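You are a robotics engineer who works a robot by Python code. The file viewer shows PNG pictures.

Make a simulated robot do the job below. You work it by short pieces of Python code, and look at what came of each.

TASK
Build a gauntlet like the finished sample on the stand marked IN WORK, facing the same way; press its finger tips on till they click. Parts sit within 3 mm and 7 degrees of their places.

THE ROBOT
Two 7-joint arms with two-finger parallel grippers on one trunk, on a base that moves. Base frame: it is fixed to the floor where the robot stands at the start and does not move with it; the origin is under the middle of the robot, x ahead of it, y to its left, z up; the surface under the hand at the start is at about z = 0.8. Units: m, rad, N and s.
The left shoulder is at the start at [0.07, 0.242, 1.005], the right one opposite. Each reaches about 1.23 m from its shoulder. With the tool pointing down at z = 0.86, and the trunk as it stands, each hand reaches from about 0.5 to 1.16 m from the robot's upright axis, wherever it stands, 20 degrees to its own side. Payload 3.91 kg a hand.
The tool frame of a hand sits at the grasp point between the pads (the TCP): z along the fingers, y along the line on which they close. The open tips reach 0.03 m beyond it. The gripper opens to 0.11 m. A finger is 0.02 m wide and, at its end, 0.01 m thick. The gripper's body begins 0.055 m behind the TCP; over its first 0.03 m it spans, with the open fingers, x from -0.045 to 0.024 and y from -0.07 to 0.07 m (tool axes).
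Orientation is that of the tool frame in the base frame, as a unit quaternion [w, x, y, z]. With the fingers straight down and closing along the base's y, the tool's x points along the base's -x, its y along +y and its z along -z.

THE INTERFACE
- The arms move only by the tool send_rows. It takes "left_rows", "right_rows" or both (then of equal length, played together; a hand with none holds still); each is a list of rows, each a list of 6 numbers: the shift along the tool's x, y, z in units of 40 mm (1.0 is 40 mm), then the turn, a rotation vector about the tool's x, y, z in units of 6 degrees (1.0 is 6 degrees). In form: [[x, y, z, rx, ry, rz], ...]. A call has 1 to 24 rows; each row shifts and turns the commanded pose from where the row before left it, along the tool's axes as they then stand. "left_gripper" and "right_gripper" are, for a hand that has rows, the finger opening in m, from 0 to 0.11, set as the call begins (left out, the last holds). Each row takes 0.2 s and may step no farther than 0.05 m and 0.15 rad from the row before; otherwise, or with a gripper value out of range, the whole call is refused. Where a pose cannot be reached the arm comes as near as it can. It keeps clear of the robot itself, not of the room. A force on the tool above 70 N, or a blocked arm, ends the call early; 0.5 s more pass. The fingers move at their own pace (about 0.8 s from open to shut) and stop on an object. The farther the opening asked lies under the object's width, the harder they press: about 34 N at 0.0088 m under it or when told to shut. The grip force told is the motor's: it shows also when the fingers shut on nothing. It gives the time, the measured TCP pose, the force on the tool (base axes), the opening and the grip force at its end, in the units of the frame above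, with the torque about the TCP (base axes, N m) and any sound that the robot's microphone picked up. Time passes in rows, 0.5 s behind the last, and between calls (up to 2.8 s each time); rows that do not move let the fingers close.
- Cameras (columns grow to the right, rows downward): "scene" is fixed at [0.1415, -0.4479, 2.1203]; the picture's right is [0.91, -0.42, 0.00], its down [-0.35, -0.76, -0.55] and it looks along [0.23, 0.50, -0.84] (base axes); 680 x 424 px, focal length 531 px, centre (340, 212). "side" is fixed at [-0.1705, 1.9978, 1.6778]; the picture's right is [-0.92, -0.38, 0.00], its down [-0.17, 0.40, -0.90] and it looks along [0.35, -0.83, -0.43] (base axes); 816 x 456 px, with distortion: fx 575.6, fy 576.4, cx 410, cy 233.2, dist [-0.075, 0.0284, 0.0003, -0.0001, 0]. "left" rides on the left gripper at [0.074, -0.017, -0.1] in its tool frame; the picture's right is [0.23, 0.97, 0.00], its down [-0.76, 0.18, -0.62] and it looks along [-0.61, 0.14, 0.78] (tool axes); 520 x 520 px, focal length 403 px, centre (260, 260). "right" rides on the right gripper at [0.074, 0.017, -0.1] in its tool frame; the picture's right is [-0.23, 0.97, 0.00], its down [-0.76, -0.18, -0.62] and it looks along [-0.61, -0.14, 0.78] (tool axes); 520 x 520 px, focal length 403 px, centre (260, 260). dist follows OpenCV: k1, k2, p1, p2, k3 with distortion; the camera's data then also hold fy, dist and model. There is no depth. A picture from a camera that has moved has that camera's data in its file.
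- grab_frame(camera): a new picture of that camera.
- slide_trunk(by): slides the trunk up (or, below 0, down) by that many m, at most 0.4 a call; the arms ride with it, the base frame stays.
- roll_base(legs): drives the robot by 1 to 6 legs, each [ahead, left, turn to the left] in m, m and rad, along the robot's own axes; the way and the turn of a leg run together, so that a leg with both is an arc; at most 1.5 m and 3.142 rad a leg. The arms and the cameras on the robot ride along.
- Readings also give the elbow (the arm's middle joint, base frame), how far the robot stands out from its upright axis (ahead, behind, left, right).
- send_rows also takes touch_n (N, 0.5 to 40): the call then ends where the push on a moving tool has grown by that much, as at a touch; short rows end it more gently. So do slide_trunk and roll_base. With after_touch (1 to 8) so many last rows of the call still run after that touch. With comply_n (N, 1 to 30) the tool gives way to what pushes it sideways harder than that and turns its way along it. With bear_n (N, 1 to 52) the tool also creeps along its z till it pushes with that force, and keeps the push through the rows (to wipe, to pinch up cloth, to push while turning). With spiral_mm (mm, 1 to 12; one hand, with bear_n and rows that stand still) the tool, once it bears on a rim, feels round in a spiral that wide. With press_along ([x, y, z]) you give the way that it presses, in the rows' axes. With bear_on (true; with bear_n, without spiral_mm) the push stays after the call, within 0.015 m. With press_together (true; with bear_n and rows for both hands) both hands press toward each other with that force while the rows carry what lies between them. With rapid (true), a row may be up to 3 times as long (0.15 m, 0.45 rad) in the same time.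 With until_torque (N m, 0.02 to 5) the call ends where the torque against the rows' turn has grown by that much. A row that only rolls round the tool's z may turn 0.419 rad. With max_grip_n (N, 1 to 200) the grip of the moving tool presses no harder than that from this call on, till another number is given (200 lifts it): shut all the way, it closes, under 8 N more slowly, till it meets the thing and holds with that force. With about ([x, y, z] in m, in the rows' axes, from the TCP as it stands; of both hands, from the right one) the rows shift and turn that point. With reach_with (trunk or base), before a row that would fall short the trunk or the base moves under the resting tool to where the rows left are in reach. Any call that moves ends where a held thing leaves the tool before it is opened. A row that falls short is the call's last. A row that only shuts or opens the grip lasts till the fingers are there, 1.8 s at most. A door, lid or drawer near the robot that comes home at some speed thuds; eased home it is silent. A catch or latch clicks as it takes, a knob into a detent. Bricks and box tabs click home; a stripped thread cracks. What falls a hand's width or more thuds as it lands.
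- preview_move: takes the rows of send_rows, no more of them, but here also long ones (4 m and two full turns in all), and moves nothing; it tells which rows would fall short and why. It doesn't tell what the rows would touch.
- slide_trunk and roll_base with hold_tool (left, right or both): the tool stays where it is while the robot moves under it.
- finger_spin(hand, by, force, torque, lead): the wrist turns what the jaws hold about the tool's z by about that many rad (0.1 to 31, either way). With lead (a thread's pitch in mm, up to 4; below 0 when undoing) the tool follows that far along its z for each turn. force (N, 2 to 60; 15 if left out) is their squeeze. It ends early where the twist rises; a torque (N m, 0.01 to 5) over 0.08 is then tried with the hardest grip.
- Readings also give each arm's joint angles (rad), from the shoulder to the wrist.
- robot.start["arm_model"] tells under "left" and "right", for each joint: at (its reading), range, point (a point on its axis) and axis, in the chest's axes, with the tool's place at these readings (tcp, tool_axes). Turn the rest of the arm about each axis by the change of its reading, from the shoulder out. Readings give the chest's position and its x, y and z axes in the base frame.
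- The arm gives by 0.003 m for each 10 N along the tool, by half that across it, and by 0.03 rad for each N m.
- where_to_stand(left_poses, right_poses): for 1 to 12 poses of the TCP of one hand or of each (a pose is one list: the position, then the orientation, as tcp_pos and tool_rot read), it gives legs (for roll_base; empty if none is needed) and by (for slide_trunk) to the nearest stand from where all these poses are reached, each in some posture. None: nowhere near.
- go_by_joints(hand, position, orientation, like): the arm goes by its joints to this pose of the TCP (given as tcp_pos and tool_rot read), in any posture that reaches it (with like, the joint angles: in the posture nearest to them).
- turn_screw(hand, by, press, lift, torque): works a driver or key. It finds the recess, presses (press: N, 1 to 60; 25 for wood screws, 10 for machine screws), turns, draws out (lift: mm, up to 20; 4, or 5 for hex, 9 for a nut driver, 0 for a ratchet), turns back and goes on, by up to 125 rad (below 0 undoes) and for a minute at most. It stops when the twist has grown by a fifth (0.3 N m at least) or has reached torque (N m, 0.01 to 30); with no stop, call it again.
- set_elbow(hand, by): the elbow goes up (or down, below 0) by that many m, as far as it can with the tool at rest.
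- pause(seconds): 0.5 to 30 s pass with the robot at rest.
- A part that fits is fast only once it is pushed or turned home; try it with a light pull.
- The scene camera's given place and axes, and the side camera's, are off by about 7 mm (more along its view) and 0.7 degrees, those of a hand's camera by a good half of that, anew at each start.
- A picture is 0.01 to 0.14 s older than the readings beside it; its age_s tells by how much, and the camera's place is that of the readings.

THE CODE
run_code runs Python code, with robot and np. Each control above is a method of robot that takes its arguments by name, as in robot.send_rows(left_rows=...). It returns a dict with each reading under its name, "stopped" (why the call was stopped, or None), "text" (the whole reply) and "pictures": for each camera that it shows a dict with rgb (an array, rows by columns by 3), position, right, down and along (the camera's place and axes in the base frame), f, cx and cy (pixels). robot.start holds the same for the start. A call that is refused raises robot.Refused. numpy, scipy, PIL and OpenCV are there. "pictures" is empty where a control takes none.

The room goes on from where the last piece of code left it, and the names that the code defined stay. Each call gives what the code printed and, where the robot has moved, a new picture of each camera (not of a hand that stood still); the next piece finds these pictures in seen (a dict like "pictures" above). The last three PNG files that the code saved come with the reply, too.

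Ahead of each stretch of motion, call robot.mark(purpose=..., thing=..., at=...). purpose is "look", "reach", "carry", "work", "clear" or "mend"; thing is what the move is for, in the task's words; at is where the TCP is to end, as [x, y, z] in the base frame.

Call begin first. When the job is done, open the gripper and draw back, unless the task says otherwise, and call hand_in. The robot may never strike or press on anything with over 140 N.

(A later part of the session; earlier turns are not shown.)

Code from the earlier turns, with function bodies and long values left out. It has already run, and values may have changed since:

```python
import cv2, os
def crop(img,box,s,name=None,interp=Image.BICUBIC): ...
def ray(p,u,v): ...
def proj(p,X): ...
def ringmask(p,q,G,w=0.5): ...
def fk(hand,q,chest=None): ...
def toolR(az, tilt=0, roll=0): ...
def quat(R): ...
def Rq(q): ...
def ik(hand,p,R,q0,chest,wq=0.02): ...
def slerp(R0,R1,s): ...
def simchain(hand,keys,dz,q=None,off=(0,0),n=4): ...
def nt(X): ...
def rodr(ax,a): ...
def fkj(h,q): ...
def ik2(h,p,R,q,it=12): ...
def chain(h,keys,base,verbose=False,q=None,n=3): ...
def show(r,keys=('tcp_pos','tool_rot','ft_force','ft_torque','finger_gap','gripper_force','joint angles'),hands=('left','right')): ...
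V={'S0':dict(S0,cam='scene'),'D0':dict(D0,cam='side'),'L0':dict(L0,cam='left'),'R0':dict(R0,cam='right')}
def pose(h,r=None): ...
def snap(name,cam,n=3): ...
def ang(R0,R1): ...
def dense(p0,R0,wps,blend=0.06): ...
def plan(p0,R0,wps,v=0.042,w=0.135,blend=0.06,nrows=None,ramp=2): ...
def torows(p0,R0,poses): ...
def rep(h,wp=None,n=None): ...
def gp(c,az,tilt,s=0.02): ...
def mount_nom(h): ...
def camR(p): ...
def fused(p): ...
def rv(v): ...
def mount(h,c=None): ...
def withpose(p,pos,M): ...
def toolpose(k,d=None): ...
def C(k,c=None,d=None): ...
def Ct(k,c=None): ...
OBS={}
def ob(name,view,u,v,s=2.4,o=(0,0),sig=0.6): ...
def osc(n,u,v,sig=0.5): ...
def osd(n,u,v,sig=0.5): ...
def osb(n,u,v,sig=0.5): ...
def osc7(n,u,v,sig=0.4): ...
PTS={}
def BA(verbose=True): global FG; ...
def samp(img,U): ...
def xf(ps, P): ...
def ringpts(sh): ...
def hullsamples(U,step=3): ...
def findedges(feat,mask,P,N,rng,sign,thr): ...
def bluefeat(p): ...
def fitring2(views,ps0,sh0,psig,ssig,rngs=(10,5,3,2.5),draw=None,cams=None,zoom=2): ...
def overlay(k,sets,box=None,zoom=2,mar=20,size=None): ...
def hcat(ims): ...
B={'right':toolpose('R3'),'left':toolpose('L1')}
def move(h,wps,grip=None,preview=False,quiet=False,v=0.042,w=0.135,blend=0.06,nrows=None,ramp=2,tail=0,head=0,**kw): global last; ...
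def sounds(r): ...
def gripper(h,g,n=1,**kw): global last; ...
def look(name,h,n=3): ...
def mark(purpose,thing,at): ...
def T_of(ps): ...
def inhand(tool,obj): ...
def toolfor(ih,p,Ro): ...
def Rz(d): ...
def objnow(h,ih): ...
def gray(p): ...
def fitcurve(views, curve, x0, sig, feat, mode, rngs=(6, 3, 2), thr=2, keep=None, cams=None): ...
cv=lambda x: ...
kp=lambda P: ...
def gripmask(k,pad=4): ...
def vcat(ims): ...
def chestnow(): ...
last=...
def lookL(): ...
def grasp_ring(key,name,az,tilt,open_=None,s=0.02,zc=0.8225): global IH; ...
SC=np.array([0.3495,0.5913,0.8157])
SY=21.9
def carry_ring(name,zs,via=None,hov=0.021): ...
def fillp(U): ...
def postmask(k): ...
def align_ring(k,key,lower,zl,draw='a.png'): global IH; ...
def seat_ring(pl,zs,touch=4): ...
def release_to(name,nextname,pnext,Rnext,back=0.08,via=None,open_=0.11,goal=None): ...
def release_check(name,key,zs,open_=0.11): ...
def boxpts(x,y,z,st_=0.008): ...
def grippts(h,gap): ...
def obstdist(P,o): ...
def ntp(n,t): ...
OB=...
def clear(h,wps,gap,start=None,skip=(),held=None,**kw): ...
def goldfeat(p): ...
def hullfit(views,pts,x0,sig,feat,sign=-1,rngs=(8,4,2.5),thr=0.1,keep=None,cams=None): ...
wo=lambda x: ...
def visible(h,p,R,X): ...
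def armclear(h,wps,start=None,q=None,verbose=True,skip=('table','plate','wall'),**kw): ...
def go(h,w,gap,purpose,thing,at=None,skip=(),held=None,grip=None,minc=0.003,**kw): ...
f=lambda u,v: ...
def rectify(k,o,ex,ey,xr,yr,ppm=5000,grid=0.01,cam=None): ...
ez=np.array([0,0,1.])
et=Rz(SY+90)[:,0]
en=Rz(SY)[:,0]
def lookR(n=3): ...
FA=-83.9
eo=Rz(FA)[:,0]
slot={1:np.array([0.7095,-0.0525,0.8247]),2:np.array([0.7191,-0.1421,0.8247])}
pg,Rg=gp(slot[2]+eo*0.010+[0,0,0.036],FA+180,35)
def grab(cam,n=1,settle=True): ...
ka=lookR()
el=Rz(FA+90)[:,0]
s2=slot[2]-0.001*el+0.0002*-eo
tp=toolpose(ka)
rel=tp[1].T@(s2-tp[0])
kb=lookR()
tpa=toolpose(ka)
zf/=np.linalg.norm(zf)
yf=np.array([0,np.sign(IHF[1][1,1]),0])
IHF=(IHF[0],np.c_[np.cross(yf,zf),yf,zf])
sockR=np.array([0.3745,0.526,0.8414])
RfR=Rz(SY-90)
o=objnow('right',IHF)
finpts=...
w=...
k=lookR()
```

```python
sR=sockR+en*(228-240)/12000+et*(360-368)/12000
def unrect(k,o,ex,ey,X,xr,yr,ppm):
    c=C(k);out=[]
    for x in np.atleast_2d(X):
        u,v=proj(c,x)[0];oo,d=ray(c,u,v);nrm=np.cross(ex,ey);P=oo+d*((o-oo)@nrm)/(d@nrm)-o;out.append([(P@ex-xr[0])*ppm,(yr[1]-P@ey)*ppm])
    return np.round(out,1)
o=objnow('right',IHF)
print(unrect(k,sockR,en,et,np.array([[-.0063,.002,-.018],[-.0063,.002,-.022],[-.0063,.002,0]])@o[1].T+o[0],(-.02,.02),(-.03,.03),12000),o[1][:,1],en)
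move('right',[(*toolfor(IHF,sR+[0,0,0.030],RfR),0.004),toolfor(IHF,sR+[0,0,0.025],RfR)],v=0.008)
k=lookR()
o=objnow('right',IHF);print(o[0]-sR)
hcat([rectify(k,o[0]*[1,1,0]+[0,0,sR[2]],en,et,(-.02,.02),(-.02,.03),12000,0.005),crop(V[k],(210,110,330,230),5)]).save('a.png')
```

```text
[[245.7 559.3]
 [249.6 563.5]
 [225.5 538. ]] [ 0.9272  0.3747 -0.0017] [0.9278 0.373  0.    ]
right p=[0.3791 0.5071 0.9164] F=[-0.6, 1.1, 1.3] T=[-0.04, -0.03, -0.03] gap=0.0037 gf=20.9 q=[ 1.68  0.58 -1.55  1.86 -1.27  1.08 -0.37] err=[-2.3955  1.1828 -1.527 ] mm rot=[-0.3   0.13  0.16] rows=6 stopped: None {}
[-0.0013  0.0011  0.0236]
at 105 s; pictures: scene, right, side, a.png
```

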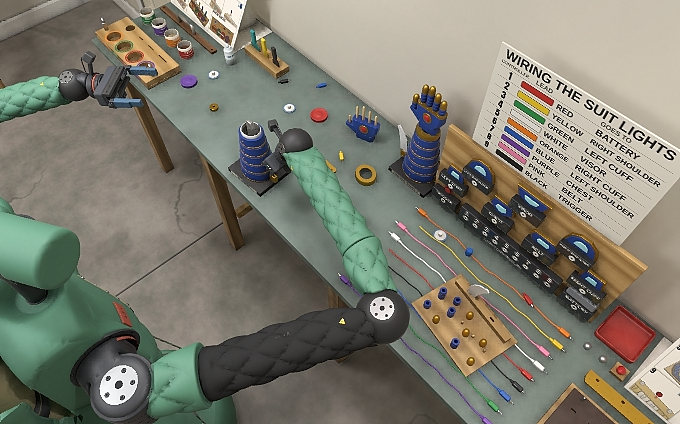

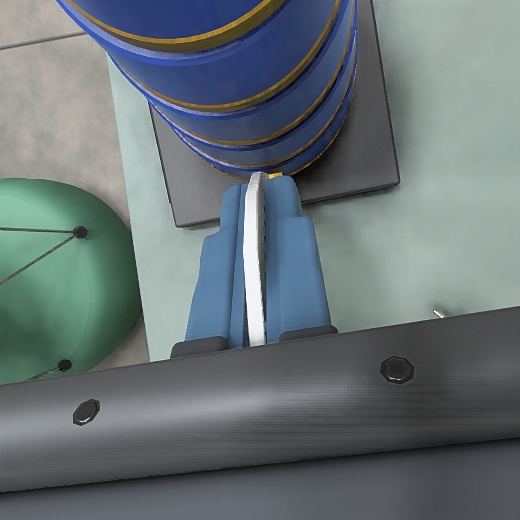

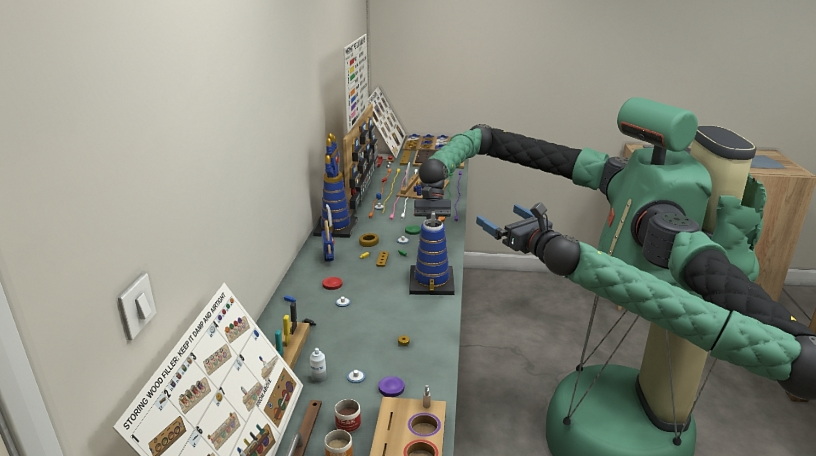

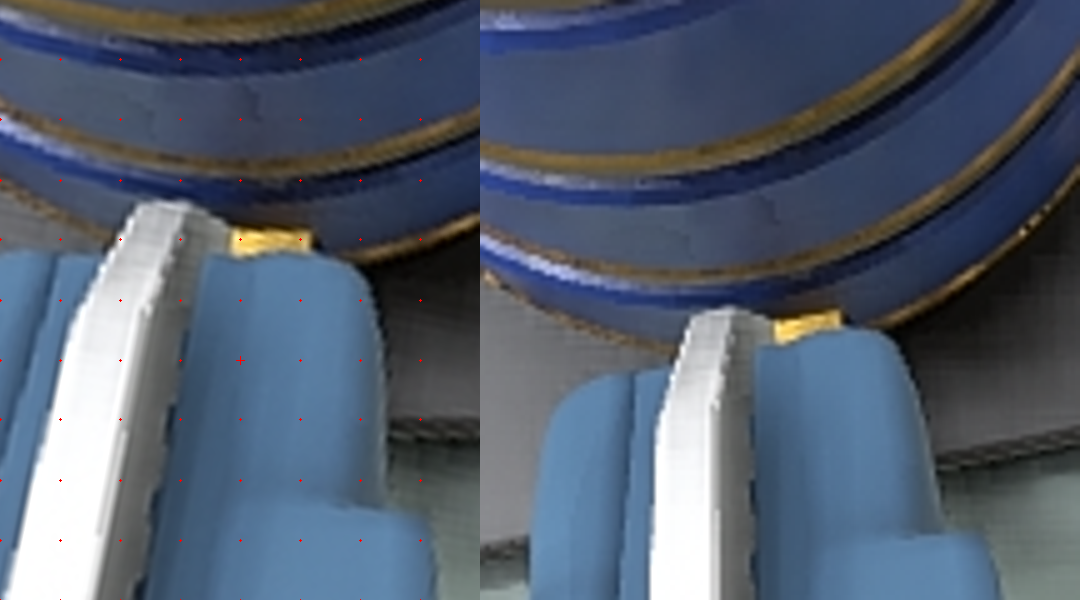

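```python
sR=o[0]*[1,1,0]+[0,0,sR[2]]-et*0.0007
mark('work','fin for the right socket',toolfor(IHF,sR,RfR)[0])
move('right',[(*toolfor(IHF,sR+[0,0,0.022],RfR),0.001),toolfor(IHF,sR+[0,0,-0.007],RfR)],v=0.004,touch_n=3)
k=lookR();o=objnow('right',IHF);print(o[0]-sR)
snap('Sx','scene',3)
hcat([crop(V['Sx'],(255,150,300,200),10),crop(V[k],(210,110,330,230),4)]).save('a.png')
```

```text
right p=[0.3807 0.5064 0.911 ] F=[-0.7, 0.1, -0.4] T=[0.0, -0.01, -0.02] gap=0.0037 gf=20.3 q=[ 1.66  0.59 -1.55  1.86 -1.28  1.07 -0.38] err=[ 0.2875  0.0027 25.073 ] mm rot=[ 0.18 -0.15 -0.04] rows=10 stopped: stopped in row 5 (right hand): the force on the tool changed by as much as was asked; the commanded pose now lies on the row's line, as far along as the tool got {'stopped in row 5 (right hand)': "the force on the tool changed by as much as was asked; the commanded pose now lies on the row's line, as far along as the tool got"}
[0.001  0.0001 0.0173]
at 106 s; pictures: scene, right, side, a.png
```

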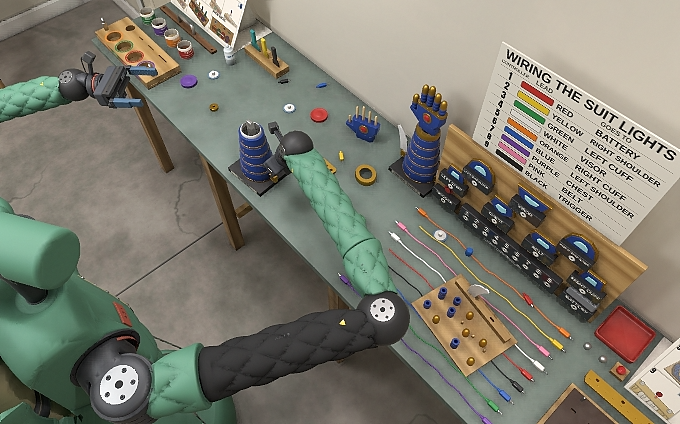

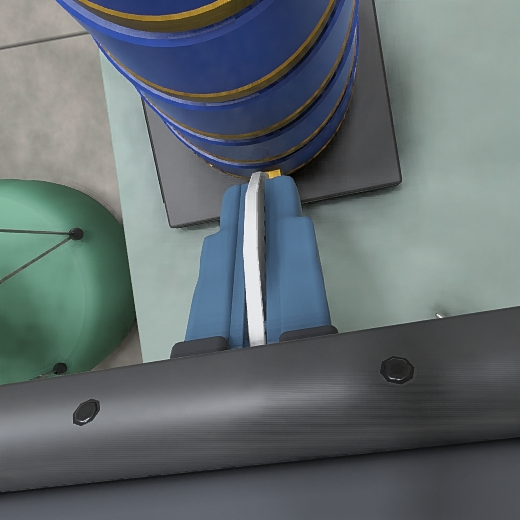

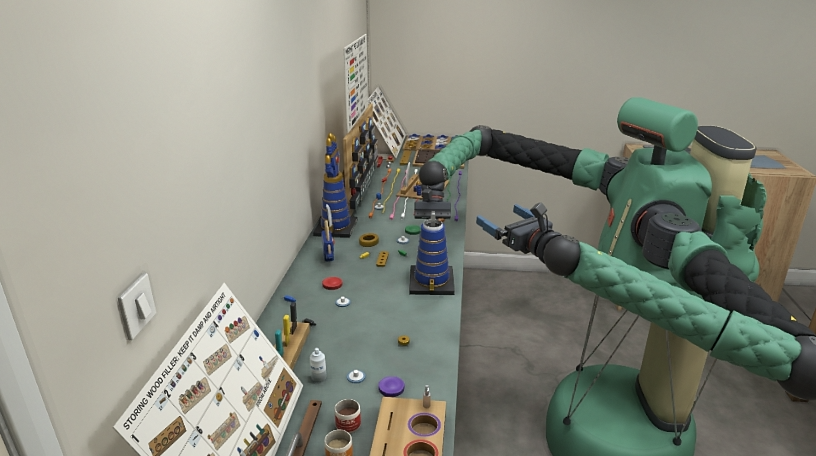

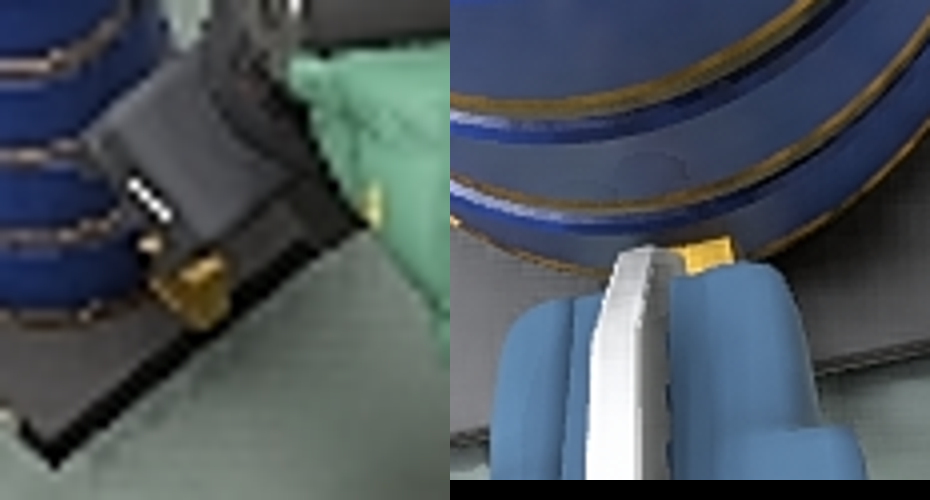

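```python
def rectT(k,zo,ppm=20000,yr=(-.012,.016)):
    c=Ct(k);O=IHF[0]+IHF[1][:,2]*zo
    return rectify(k,O,IHF[1][:,1],-IHF[1][:,0],(-.008,.008),yr,ppm,0.002,cam=c)
o=objnow('right',IHF)
hcat([rectT(ka,0),rectT(kb,0),rectT('R14',-0.018),rectT(k,-0.018)]).save('a.png')
print(k,ka,kb,IHF[1][:,1],B['right'][1]@IHF[1][:,1],en)
```

```text
R16 R12 R13 [0. 1. 0.] [0.9276 0.3737 0.0042] [0.9278 0.373  0.    ]
at 106 s; pictures: a.png
```

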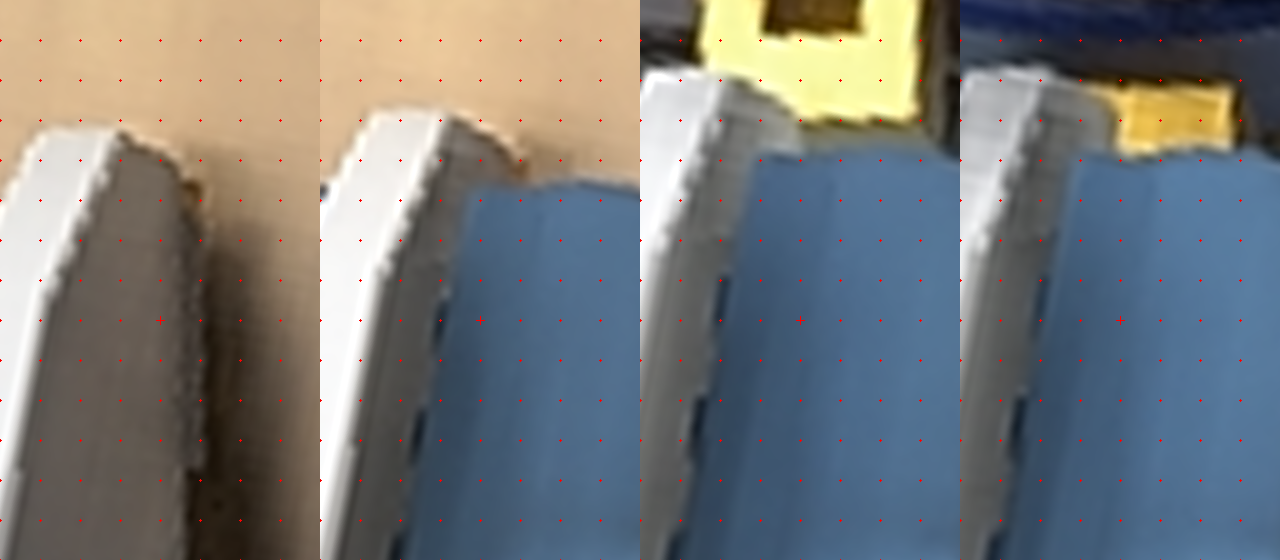

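```python
def shift(k1,k2,box,rng=12):
    x0,y0,x1,y1=box;a=V[k1]['avg'][y0:y1,x0:x1].astype(np.float32);b=V[k2]['avg'][max(y0-rng,0):y1+rng,max(x0-rng,0):x1+rng].astype(np.float32)
    m=cv2.matchTemplate(b,a,cv2.TM_CCOEFF_NORMED);j,i=np.unravel_index(m.argmax(),m.shape)
    def sub(a,b,c): return 0.5*(a-c)/(a-2*b+c)
    return np.array([i+sub(*m[j,i-1:i+2])+max(x0-rng,0)-x0,j+sub(*m[j-1:j+2,i])+max(y0-rng,0)-y0]).round(2),round(float(m.max()),3)
for nm,bx in dict(tip=(145,100,200,155),peg=(110,135,142,165),slv=(35,38,115,110),tip2=(82,187,142,235),fin1=(200,2,250,35),wire=(380,20,460,200),finedge=(248,168,268,184),fintop=(243,250,266,330)).items():
    try: print(nm,shift(ka,kb,bx,8))
    except Exception as e: print(nm,e)
print(shift('R14',k,(245,185,266,330),5),shift(kb,'R14',(245,185,266,330),5))
```

```text
tip (array([ 0.11, -1.  ]), 0.994)
peg (array([ 0.75, -0.99]), 0.978)
slv (array([ 0.3 , -0.77]), 0.98)
tip2 (array([ 0.48, -1.  ]), 0.983)
fin1 shift.<locals>.sub() missing 3 required positional arguments: 'a', 'b', and 'c'
wire (array([1.09, 0.78]), 0.996)
finedge (array([ 0.93, -2.12]), 0.98)
fintop (array([ 1.06, -2.81]), 0.972)
(array([0.07, 0.15]), 0.995) (array([ 0.16, -0.05]), 0.98)
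at 106 s; pictures: none, as the robot has not moved
```

```python
sR=o[0]*[1,1,0]+[0,0,sR[2]]-et*0.0008-en*0.0004
mark('mend','fin for the right socket',toolfor(IHF,sR,RfR)[0])
z0=o[0][2]-sR[2]
move('right',[(*toolfor(IHF,sR+[0,0,z0+0.001],RfR),0.0001),(*toolfor(IHF,sR+[0,0,z0-0.002],RfR),0.0001),toolfor(IHF,sR+[0,0,-0.007],RfR)],v=0.003,touch_n=3)
k2=lookR();o=objnow('right',IHF);print(o[0]-sR)
hcat([rectT(k,-0.018),rectT(k2,sR[2]-o[0][2])]).save('a.png')
```

```text
right p=[0.3815 0.5052 0.8891] F=[-0.1, 1.0, 1.6] T=[0.08, 0.01, 0.01] gap=0.0037 gf=20.6 q=[ 1.64  0.59 -1.56  1.87 -1.31  1.06 -0.38] err=[ 0.1388 -0.3881  3.173 ] mm rot=[ 0.33 -0.12 -0.05] rows=11 stopped: stopped in row 11 (right hand): the force on the tool changed by as much as was asked; the commanded pose now lies on the row's line, as far along as the tool got {'stopped in row 11 (right hand)': "the force on the tool changed by as much as was asked; the commanded pose now lies on the row's line, as far along as the tool got"}
[ 0.0007 -0.0001 -0.0035]
at 109 s; pictures: scene, right, side, a.png
```

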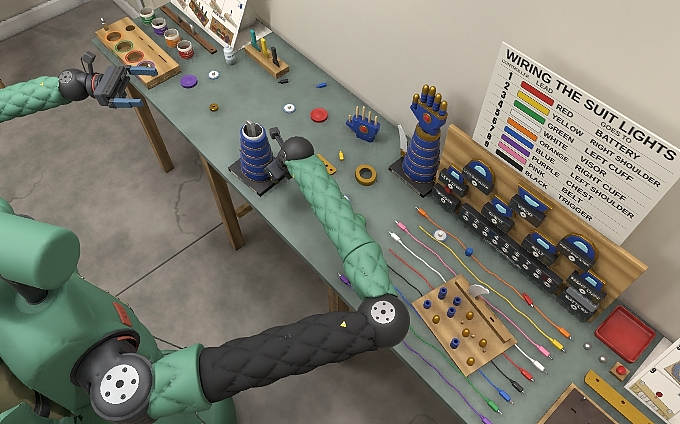

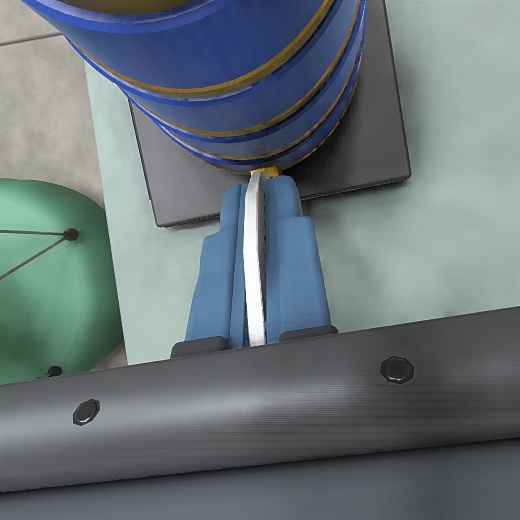

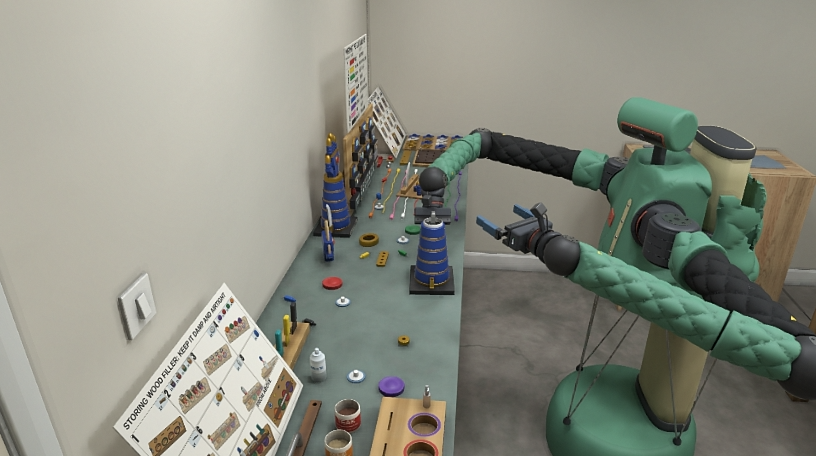

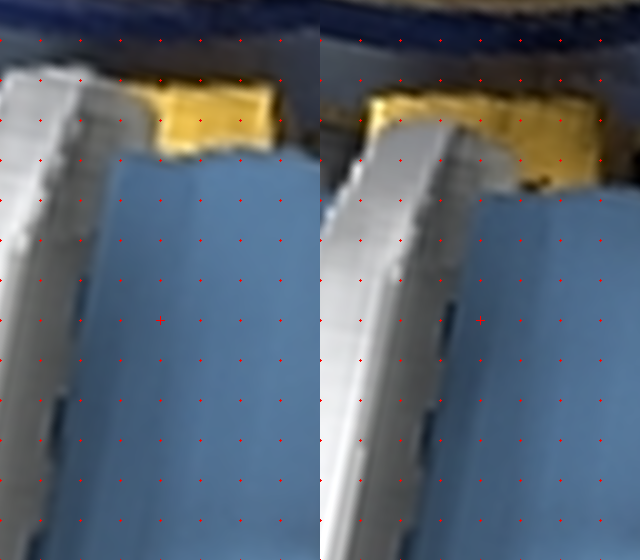

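```python
mark('clear','fin for the right socket',B['right'][0]+[0,0,0.08])
gripper('right',0.03)
p0,R0=B['right']
OB['finR']=('box',*(sR-et*0.018)[:2],SY,.002,.027,.932)
pg,Rg=gp(slot[1]+eo*0.010+[0,0,0.036],FA,-20)
w=[(p0+[0,0,0.085]-et*0.02,R0,0.04),((0.57,0.2,1.03),toolR(14,5),0.15),(pg+[0,0,0.085],Rg)]
go('right',w,0.03,'reach','fin for the left socket',at=pg)
k=lookR();snap('Sx','scene',3)
hcat([rectify(k,slot[1],-el,-eo,(-.02,.02),(-.04,.04),8000,0.005),crop(V[k],(170,0,370,300),2.1),crop(V['Sx'],(225,115,305,205),6)]).save('a.png')
```

```text
right p=[0.3817 0.5056 0.8896] F=[-0.2, -0.7, -0.4] T=[-0.03, -0.01, 0.01] gap=0.0299 gf=0.0 q=[ 1.64  0.59 -1.56  1.87 -1.31  1.06 -0.38] err=[-0.2544  0.4247  0.2717] mm rot=[-0.11  0.1  -0.05] rows=None stopped: None {'left_mean force': [0.04, 0.11, 0.28], 'right_mean force': [0.0, -0.04, 0.95]}
clearance: [(('body', 'finR'), 10, 0.0), (('finger', 'finR'), 12, 0.08), (('finger', 'stack1'), 13, 0.0), (('finger', 'stack2'), 20, 0.0), (('finger', 'sock'), 21, 0.0), (('finger', 'fin1'), 22, 0.99)]
arm: [(('fore', 'finR'), 104, 0.0), (('fore', 'board'), 109, 0.97), (('fore', 'stack'), 122, 0.0)] joint margin (np.float64(0.37), 6, 0.6) err 0.0 q [ 1.83  1.12 -1.68  1.32 -1.18  1.56  2.03] elbow [ 0.28 -0.36  1.07]
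right p=[ 0.707  -0.0697  0.9661] F=[0.2, 0.8, 0.2] T=[-0.03, 0.0, -0.01] gap=0.0299 gf=0.0 q=[ 1.98  1.13 -1.89  1.35 -1.11  1.51  2.02] err=[-4.2895 -0.4549  1.6061] mm rot=[-0.45  0.24 -0.13] rows=30 stopped: None {}
at 117 s; pictures: scene, right, side, a.png
```

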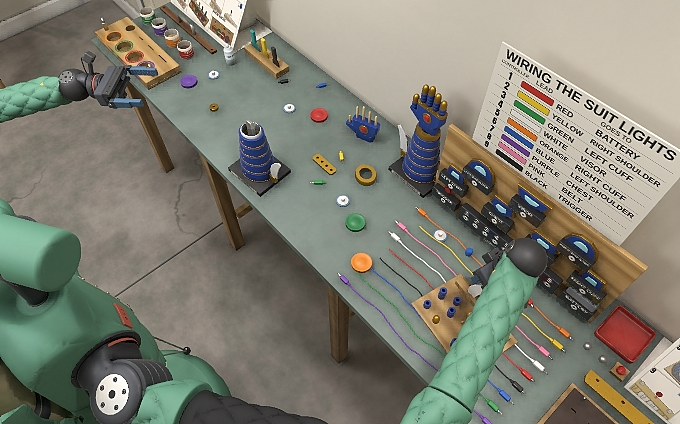

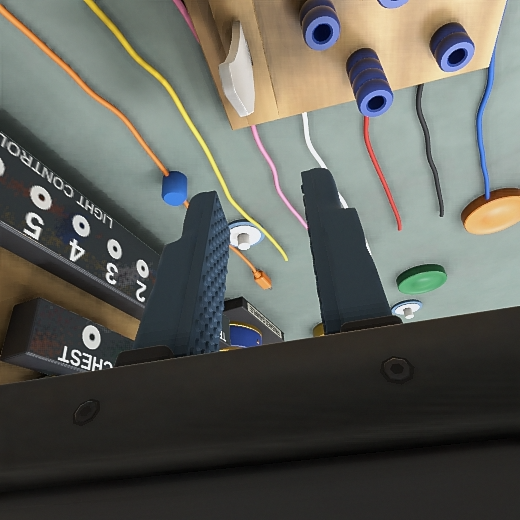

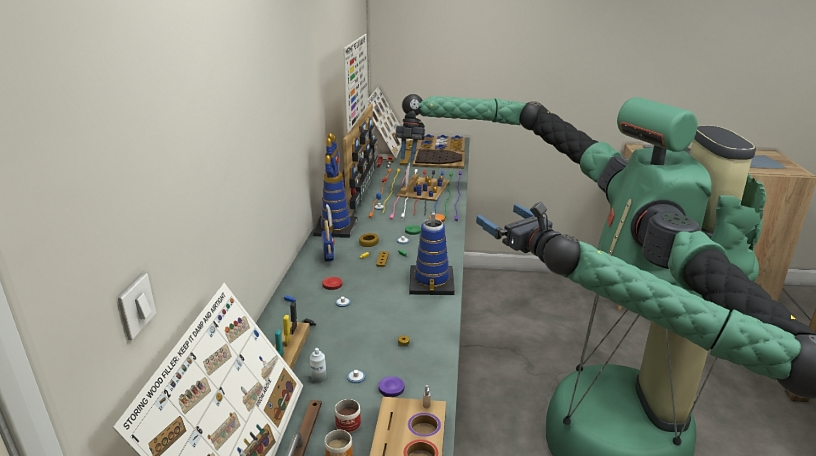

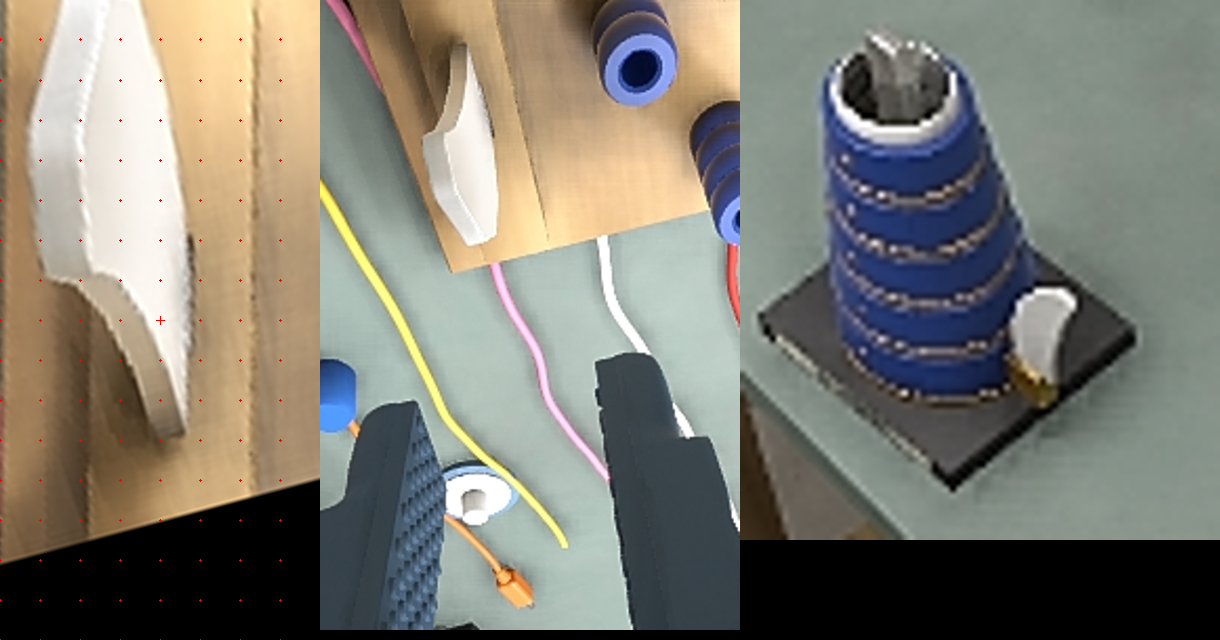

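```python
crop(V[k],(200,0,500,270),4,'a.png');print(k,V[k]['hist'][[0,-1]],toolpose(k)[0],pose('right')[0])
```

```text
R18 [[ 0.7011 -0.1733  1.035 ]
 [ 0.7011 -0.1733  1.035 ]] [ 0.7072 -0.0693  0.9658] [ 0.707  -0.0697  0.9661]
at 117 s; pictures: a.png
```

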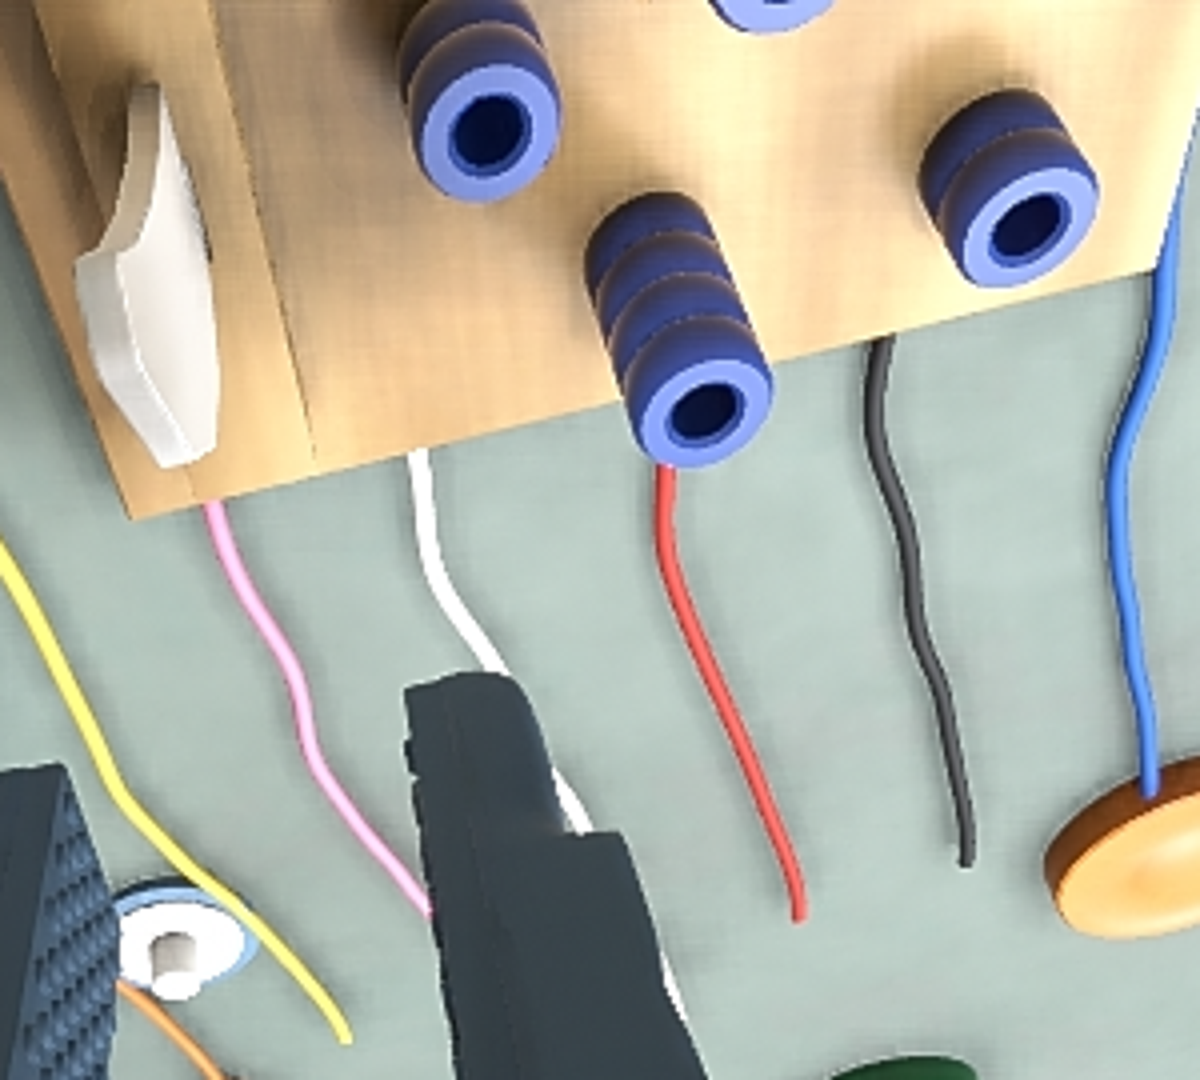

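```python
for n,a in dict(slvS2=(490,133),slvL=(706,412),slvS1=(1029,227),redend=(799,920),blackend=(966,865),trayc=(1154,270),rackA=(315,457),slot1c=(211,262)).items(): ob(n,'R18',*a,4,(200,0),0.4)
for n,a in dict(slvS1=(157,106),slvL=(277,24),slvS2=(403,160),slvM1=(294,238),slvM2=(207,506),trayc=(96,71)).items(): ob(n,'R11',*a,2.1,(0,0),0.5)
ob('slot1c','R10',73,42,3.6,(330,90))
del OBS['f1tip'];del OBS['f2tip']
BA();B['right']=toolpose('R18')
for n in('slvL','slvS1','slvS2','slvM1','slvM2','trayc','rackA','slot1c','posttop','sockL','redend'): print(n,PTS[n])
```

```text
left [-3.4 -1.7 -0.1] [-0.22 -0.2  -0.08] +- [0.4 0.3 0.6] [0.08 0.09 0.08]
right [ 2.  -0.2  0.8] [ 0.35 -0.38  0.15] +- [0.5 0.3 0.6] [0.09 0.11 0.08]
scene [ 5.6 -0.2  4.1] [ 0.33  0.17 -0.45] +- [5.  3.6 4. ] [0.16 0.2  0.09]
side [ 0.  -0.1  0.4] [-0.24  0.29  0.36] +- [4.1 4.6 5.2] [0.17 0.21 0.12]
FG [0.0096 0.0298 0.0005] cost 50.77648169147275
R2 rms 0.27 [ 0.1 -0.1  0.8] []
R3 rms 0.3 [ 0.1 -0.5 -0.2] []
S0 rms 0.29  []
D0 rms 0.26  []
R4 rms 0.2 [ 0.7  0.  -0.5] []
M rms 0.38 [-0.2 -0.1  0.1] []
R18 rms 0.23 [ 0.4 -0.1 -0.1] []
R10 rms 1.25 [-1.2  0.7  0.1] [('rackB', array([-5.2,  1.7]))]
R11 rms 0.29 [-0.2  0.4  0. ] []
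R1 rms 0.18 [-0.9  0.2  0.3] []
L0 rms 0.14 [ 0.2 -0.  -0. ] []
L18 rms 0.24 [ 1.1 -0.1  0.2] []
R5 rms 0.09 [-0.3 -0.5 -0. ] []
L2 rms 0.17 [ 0.3  0.5 -0.2] []
R9 rms 0.1 [-0.2 -0.2  0.1] []
R6 rms 0.16 [-0.7 -0.2 -0.2] []
L1 rms 0.38 [0.5 0.5 0.5] []
L13 rms 0.02 [-0.1  0.2 -0.2] []
('L0', -1, -1) [0.0013 1.0559]
slvL [ 0.6401 -0.0238  0.8474]
slvS1 [ 0.5914 -0.0306  0.8275]
slvS2 [ 0.6672 -0.0564  0.828 ]
slvM1 [ 0.6349 -0.0779  0.8374]
slvM2 [ 0.5989 -0.1533  0.8368]
trayc [ 0.5589 -0.0064  0.8079]
rackA [ 0.6936 -0.0068  0.8235]
slot1c [ 0.7051 -0.0445  0.8275]
posttop [0.3493 0.5906 1.0256]
sockL [0.3247 0.6564 0.8417]
redend [0.5831 0.1664 0.8065]
at 117 s; pictures: none, as the robot has not moved
```

```python
del OBS['rackB']
slot[1]=np.array([0.7085,-0.0514,0.827])
pg,Rg=gp(slot[1]+eo*0.010+[0,0,0.034],FA,-20)
mark('reach','fin for the left socket',pg)
move('right',[(pg+[0,0,0.05],Rg,0.02),(pg,Rg)],v=0.018,grip=0.025)
ka=lookR();V[ka]['gap']=0.025
tp=toolpose(ka);print(tp[1].T@(slot[1]-tp[0]))
hcat([rectify(ka,slot[1],-el,-eo,(-.02,.02),(-.03,.03),12000,0.005),crop(V[ka],(170,40,370,340),2.1)]).save('a.png')
```

```text
right p=[ 0.7096 -0.0676  0.8802] F=[-0.2, -0.7, 0.0] T=[-0.02, 0.01, 0.02] gap=0.0246 gf=0.1 q=[ 1.89  1.14 -1.92  1.37 -1.12  1.39  1.99] err=[-0.6895  0.5451  0.4061] mm rot=[ 0.05  0.12 -0.24] rows=7 stopped: None {}
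[0.0024 0.0001 0.056 ]
at 119 s; pictures: scene, right, side, a.png
```

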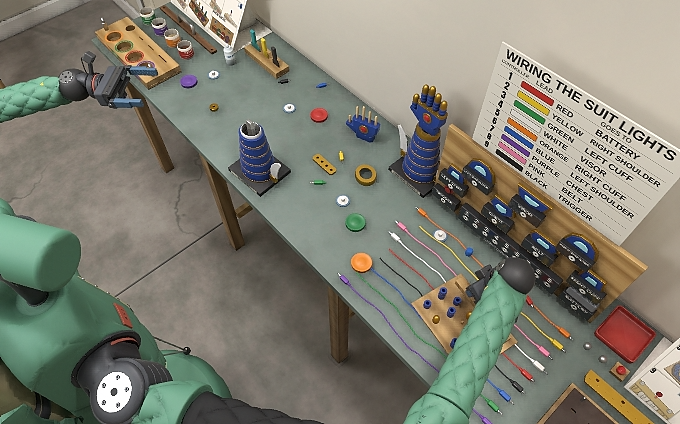

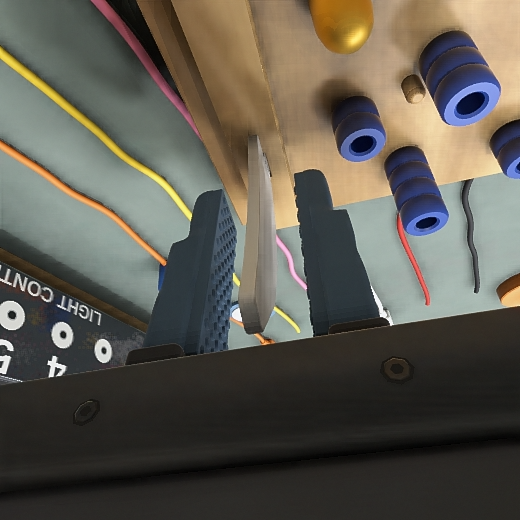

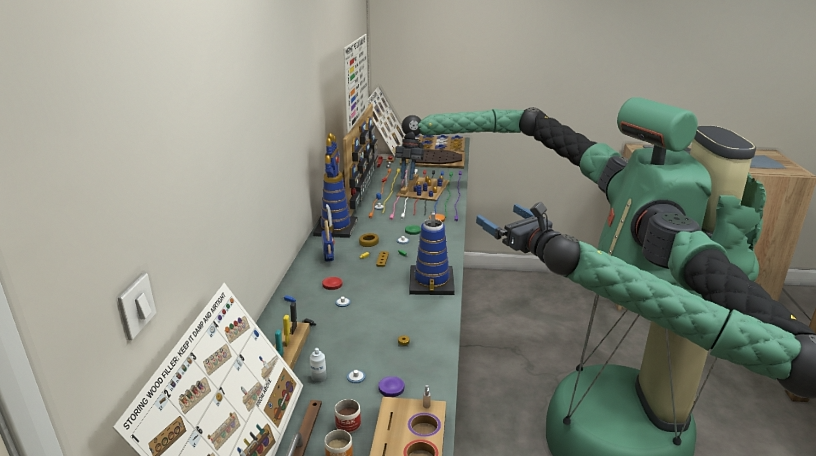

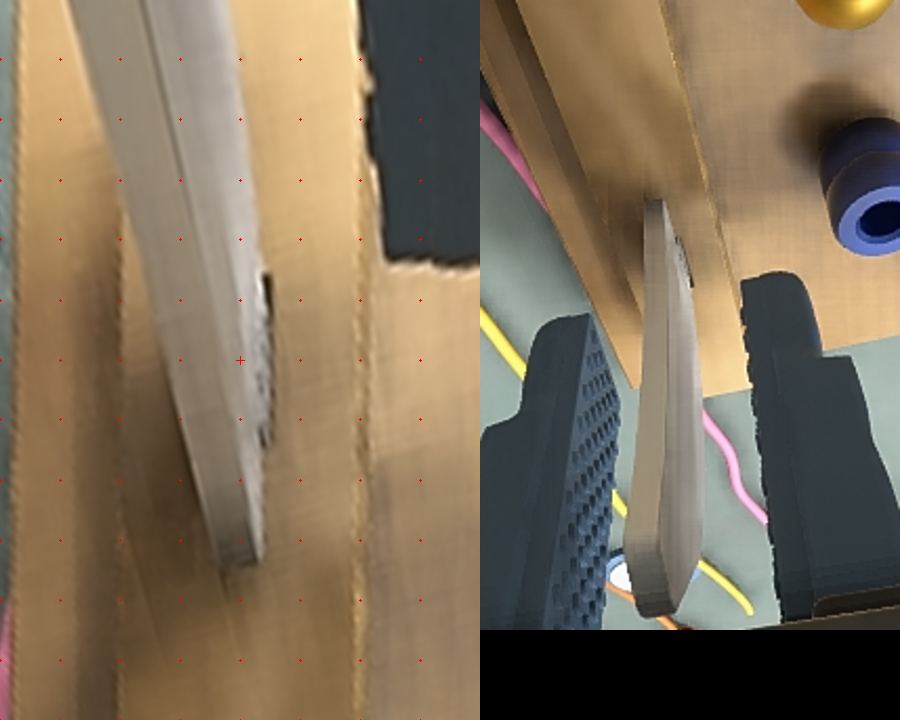

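```python
gripper('right',0.0,max_grip_n=20)
kb=lookR()
print([shift(ka,kb,bx,6) for bx in((330,92,390,166),(418,28,505,128),(245,128,268,150))])
tpa=toolpose(ka)
IHF=(tpa[1].T@(slot[1]-tpa[0])*[1,0,1],tpa[1].T@Rz(FA)@rv([0,np.radians(2),0]))
zf=IHF[1][:,2].copy();zf[1]=0;zf/=np.linalg.norm(zf);yf=np.array([0,np.sign(IHF[1][1,1]),0]);IHF=(IHF[0],np.c_[np.cross(yf,zf),yf,zf]);print(IHF)
del OB['fin1']
pl_,Rl_=B['left'];OB['lefthand']=('box',*(pl_-Rl_[:,2]*0.11)[:2],-33,.14,.075,1.22)
sockL=np.array([0.3247,0.6564,0.8416]);RfL=Rz(SY+90)
o=objnow('right',IHF)
finpts=np.array([[x,0,z] for x,z in((-.006,-.02),(.006,-.02),(0,-.01),(.018,0),(-.007,0),(-.008,.03),(.045,.09))])@IHF[1].T+IHF[0]
w=[(*toolfor(IHF,o[0]+[0,0,0.05],o[1]),0.015),(*toolfor(IHF,[0.56,0.2,1.02],Rz(10)),0.15),(*toolfor(IHF,[0.36,0.58,1.085],Rz(SY+80)),0.05),(*toolfor(IHF,sockL+et*0.025+[0,0,0.215],RfL),0.05),toolfor(IHF,sockL+et*0.004+[0,0,0.03],RfL)]
clear('right',w+[toolfor(IHF,sockL,RfL)],0.004,held=finpts,skip=('table','sock'));armclear('right',w+[toolfor(IHF,sockL,RfL)]);
```

```text
right p=[ 0.7094 -0.0675  0.8807] F=[0.5, -1.0, 1.3] T=[-0.1, -0.05, 0.0] gap=0.0037 gf=33.4 q=[ 1.89  1.14 -1.92  1.37 -1.11  1.39  1.99] err=[-1.0078  0.7106  0.2167] mm rot=[0.16 0.15 0.01] rows=None stopped: None {'left_mean force': [0.23, -0.12, 0.11], 'right_mean force': [-0.12, 0.24, 0.26]}
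[(array([-1.03, -1.7 ]), 0.992), (array([-1.22, -1.71]), 0.991), (array([-0.73, -1.8 ]), 0.932)]
(array([0.0024, 0.    , 0.056 ]), array([[ 0.9512,  0.    , -0.3087],
       [ 0.    , -1.    ,  0.    ],
       [-0.3087,  0.    , -0.9512]]))
clearance: [(('held', 'plate'), 6, 0.99), (('held', 'stack1'), 6, 0.99), (('finger', 'stack1'), 10, 0.99), (('held', 'stack2'), 13, 0.99), (('finger', 'stack2'), 17, 0.99), (('body', 'stack'), 17, 0.99)]
arm: [(('fore', 'post'), 39, 0.98), (('fore', 'stack'), 58, 0.98), (('fore', 'lefthand'), 84, 0.85)] joint margin (np.float64(0.13), 6, 0.47) err 0.0 q [ 1.96 -0.08 -1.92  1.38 -1.18  1.6  -0.27] elbow [0.32 0.24 1.19]
at 120 s; pictures: scene, right, side
```

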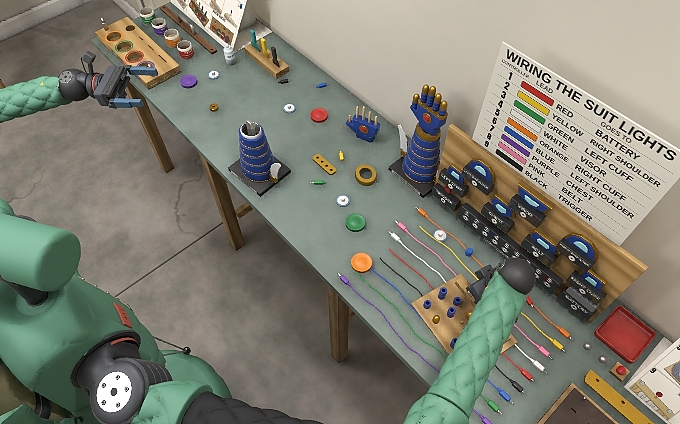

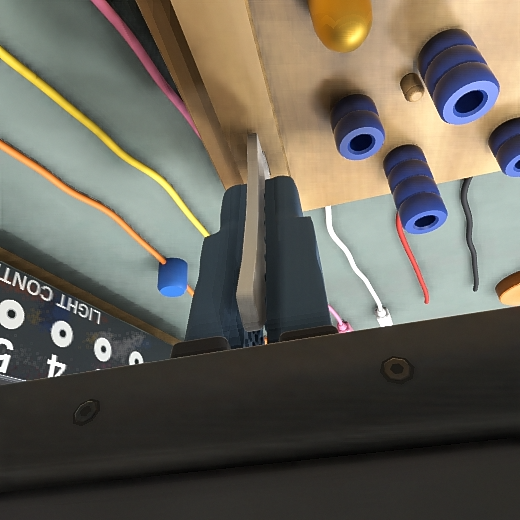

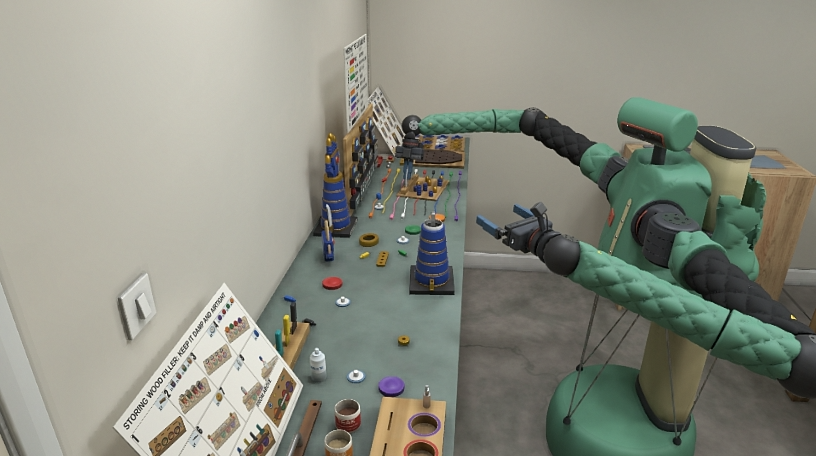

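```python
IHF=(IHF[0]+[0.00056,0,0.00046],IHF[1])
o=objnow('right',IHF)
w=[(*toolfor(IHF,o[0]+[0,0,0.05],o[1]),0.015),(*toolfor(IHF,[0.55,0.2,0.98],Rz(10)),0.15),(*toolfor(IHF,[0.385,0.52,1.075],Rz(SY+80)),0.05),(*toolfor(IHF,sockL+et*0.02+[0,0,0.225],RfL),0.05),toolfor(IHF,sockL+et*0.003+[0,0,0.034],RfL)]
go('right',w,0.004,'carry','fin for the left socket',at=toolfor(IHF,sockL,RfL)[0],held=finpts,skip=('table','sock'),v=0.04)
print(last['right_elbow'])
k=lookR();o=objnow('right',IHF);print((o[0]-sockL)@Rz(SY))
hcat([rectify(k,sockL,en,-et,(-.02,.02),(-.025,.035),12000,0.005),crop(V[k],(200,60,320,200),5)]).save('a.png')
```

```text
clearance: [(('held', 'stack1'), 9, 0.99), (('held', 'stack2'), 15, 0.99), (('finger', 'stack2'), 20, 0.99), (('body', 'stack'), 20, 0.99), (('held', 'stack'), 22, 0.99), (('finger', 'stack'), 27, 0.99)]
arm: [(('fore', 'post'), 69, 0.98), (('fore', 'lefthand'), 87, 0.88), (('fore', 'stack'), 90, 0.98)] joint margin (np.float64(0.15), 6, 0.42) err 0.0 q [ 2.01 -0.09 -1.92  1.37 -1.14  1.62 -0.29] elbow [0.31 0.24 1.22]
right p=[0.3198 0.6726 0.9288] F=[0.4, 0.0, 0.0] T=[-0.04, 0.02, -0.01] gap=0.0038 gf=20.9 q=[ 2.02 -0.06 -1.92  1.4  -1.14  1.61 -0.27] err=[ 1.6834 -0.1766 -1.4517] mm rot=[ 0.03 -0.1  -0.1 ] rows=36 stopped: None {}
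[0.3063, 0.2333, 1.2285]
[0.0018 0.0023 0.0329]
at 129 s; pictures: scene, right, side, a.png
```

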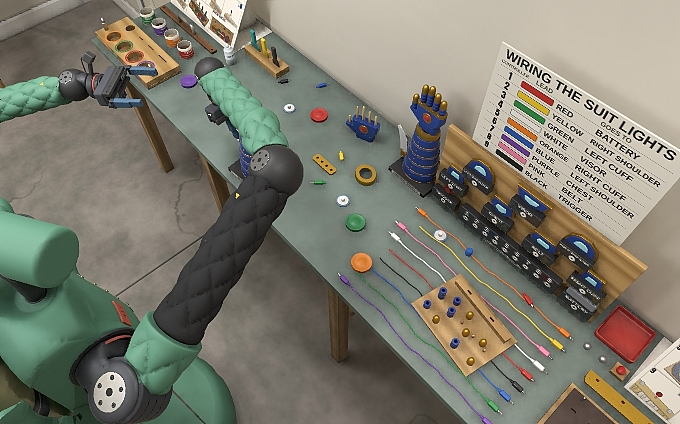

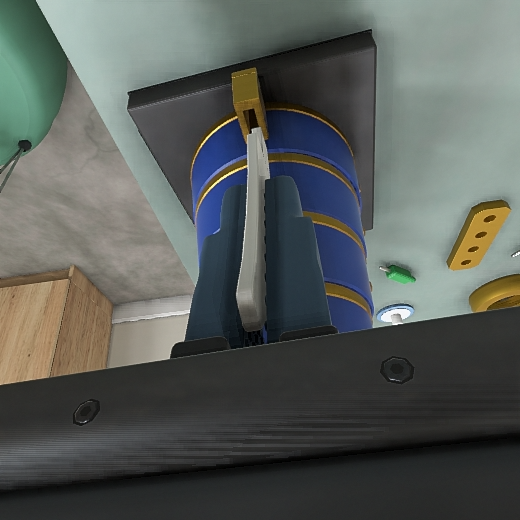

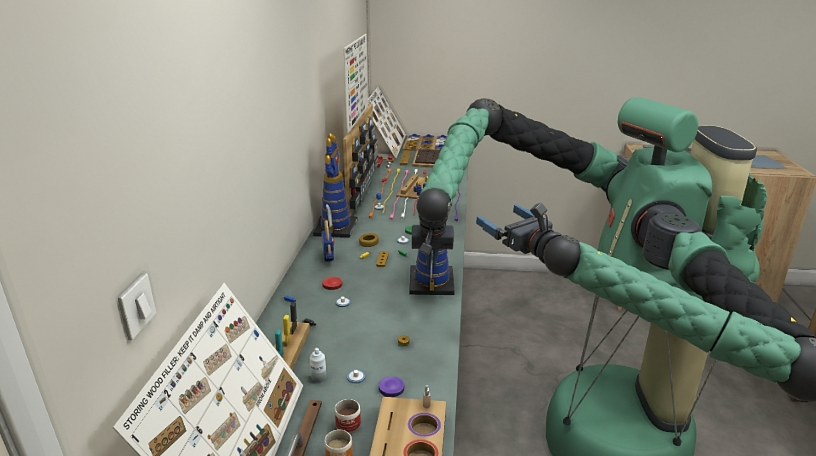

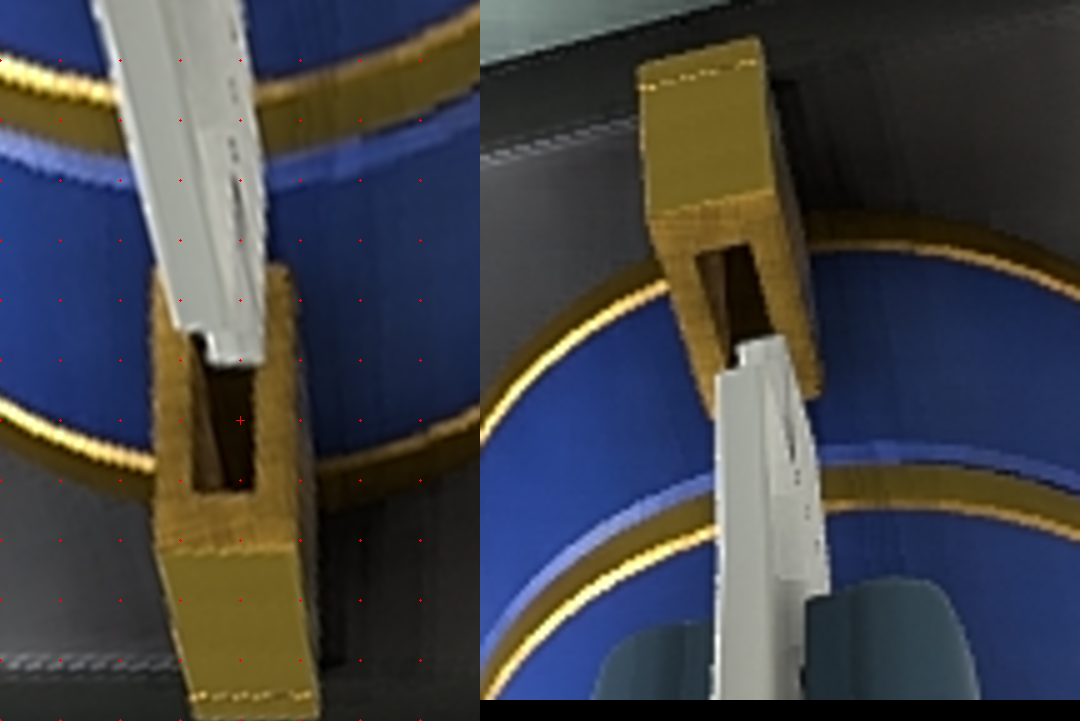

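```python
oo,d=ray(Ct(k),256.4,128.2);oo=IHF[1].T@(oo-IHF[0]);d=IHF[1].T@d
for z in(-0.019,-0.0198,-0.021): print(oo+d*(z-oo[2])/d[2])
sL=sockL+en*(222-240)/12000-et*0.0012
move('right',[(*toolfor(IHF,sL+[0,0,0.029],RfL),0.002),toolfor(IHF,sL+[0,0,0.0225],RfL)],v=0.005,tail=2)
k=lookR();o=objnow('right',IHF);print((o[0]-sL)@Rz(SY))
O=o[0]*[1,1,0]+[0,0,sL[2]]
print(unrect(k,O,en,-et,np.array([[.0065,.002,-.0198],[.0065,-.002,-.0198]])@o[1].T+o[0],(-.012,.012),(-.016,.012),20000))
hcat([rectify(k,O,en,-et,(-.012,.012),(-.016,.012),20000,0.002),crop(V[k],(225,85,295,165),7)]).save('a.png')
```

```text
[ 0.0038  0.0003 -0.019 ]
[ 0.0031  0.0004 -0.0198]
[ 0.0022  0.0005 -0.021 ]
right p=[0.3173 0.6689 0.918 ] F=[-0.1, 0.4, -0.2] T=[0.01, 0.0, 0.0] gap=0.0038 gf=20.2 q=[ 2.02 -0.06 -1.92  1.43 -1.15  1.59 -0.26] err=[-0.9914  0.5798 -0.7517] mm rot=[ 0.01 -0.09 -0.01] rows=7 stopped: None {'left_mean force': [0.42, -0.31, -0.15], 'right_mean force': [-0.24, -0.02, -0.39]}
[-0.0008  0.0004  0.022 ]
[[194.7 336. ]
 [275.9 336. ]]
at 131 s; pictures: scene, right, side, a.png
```

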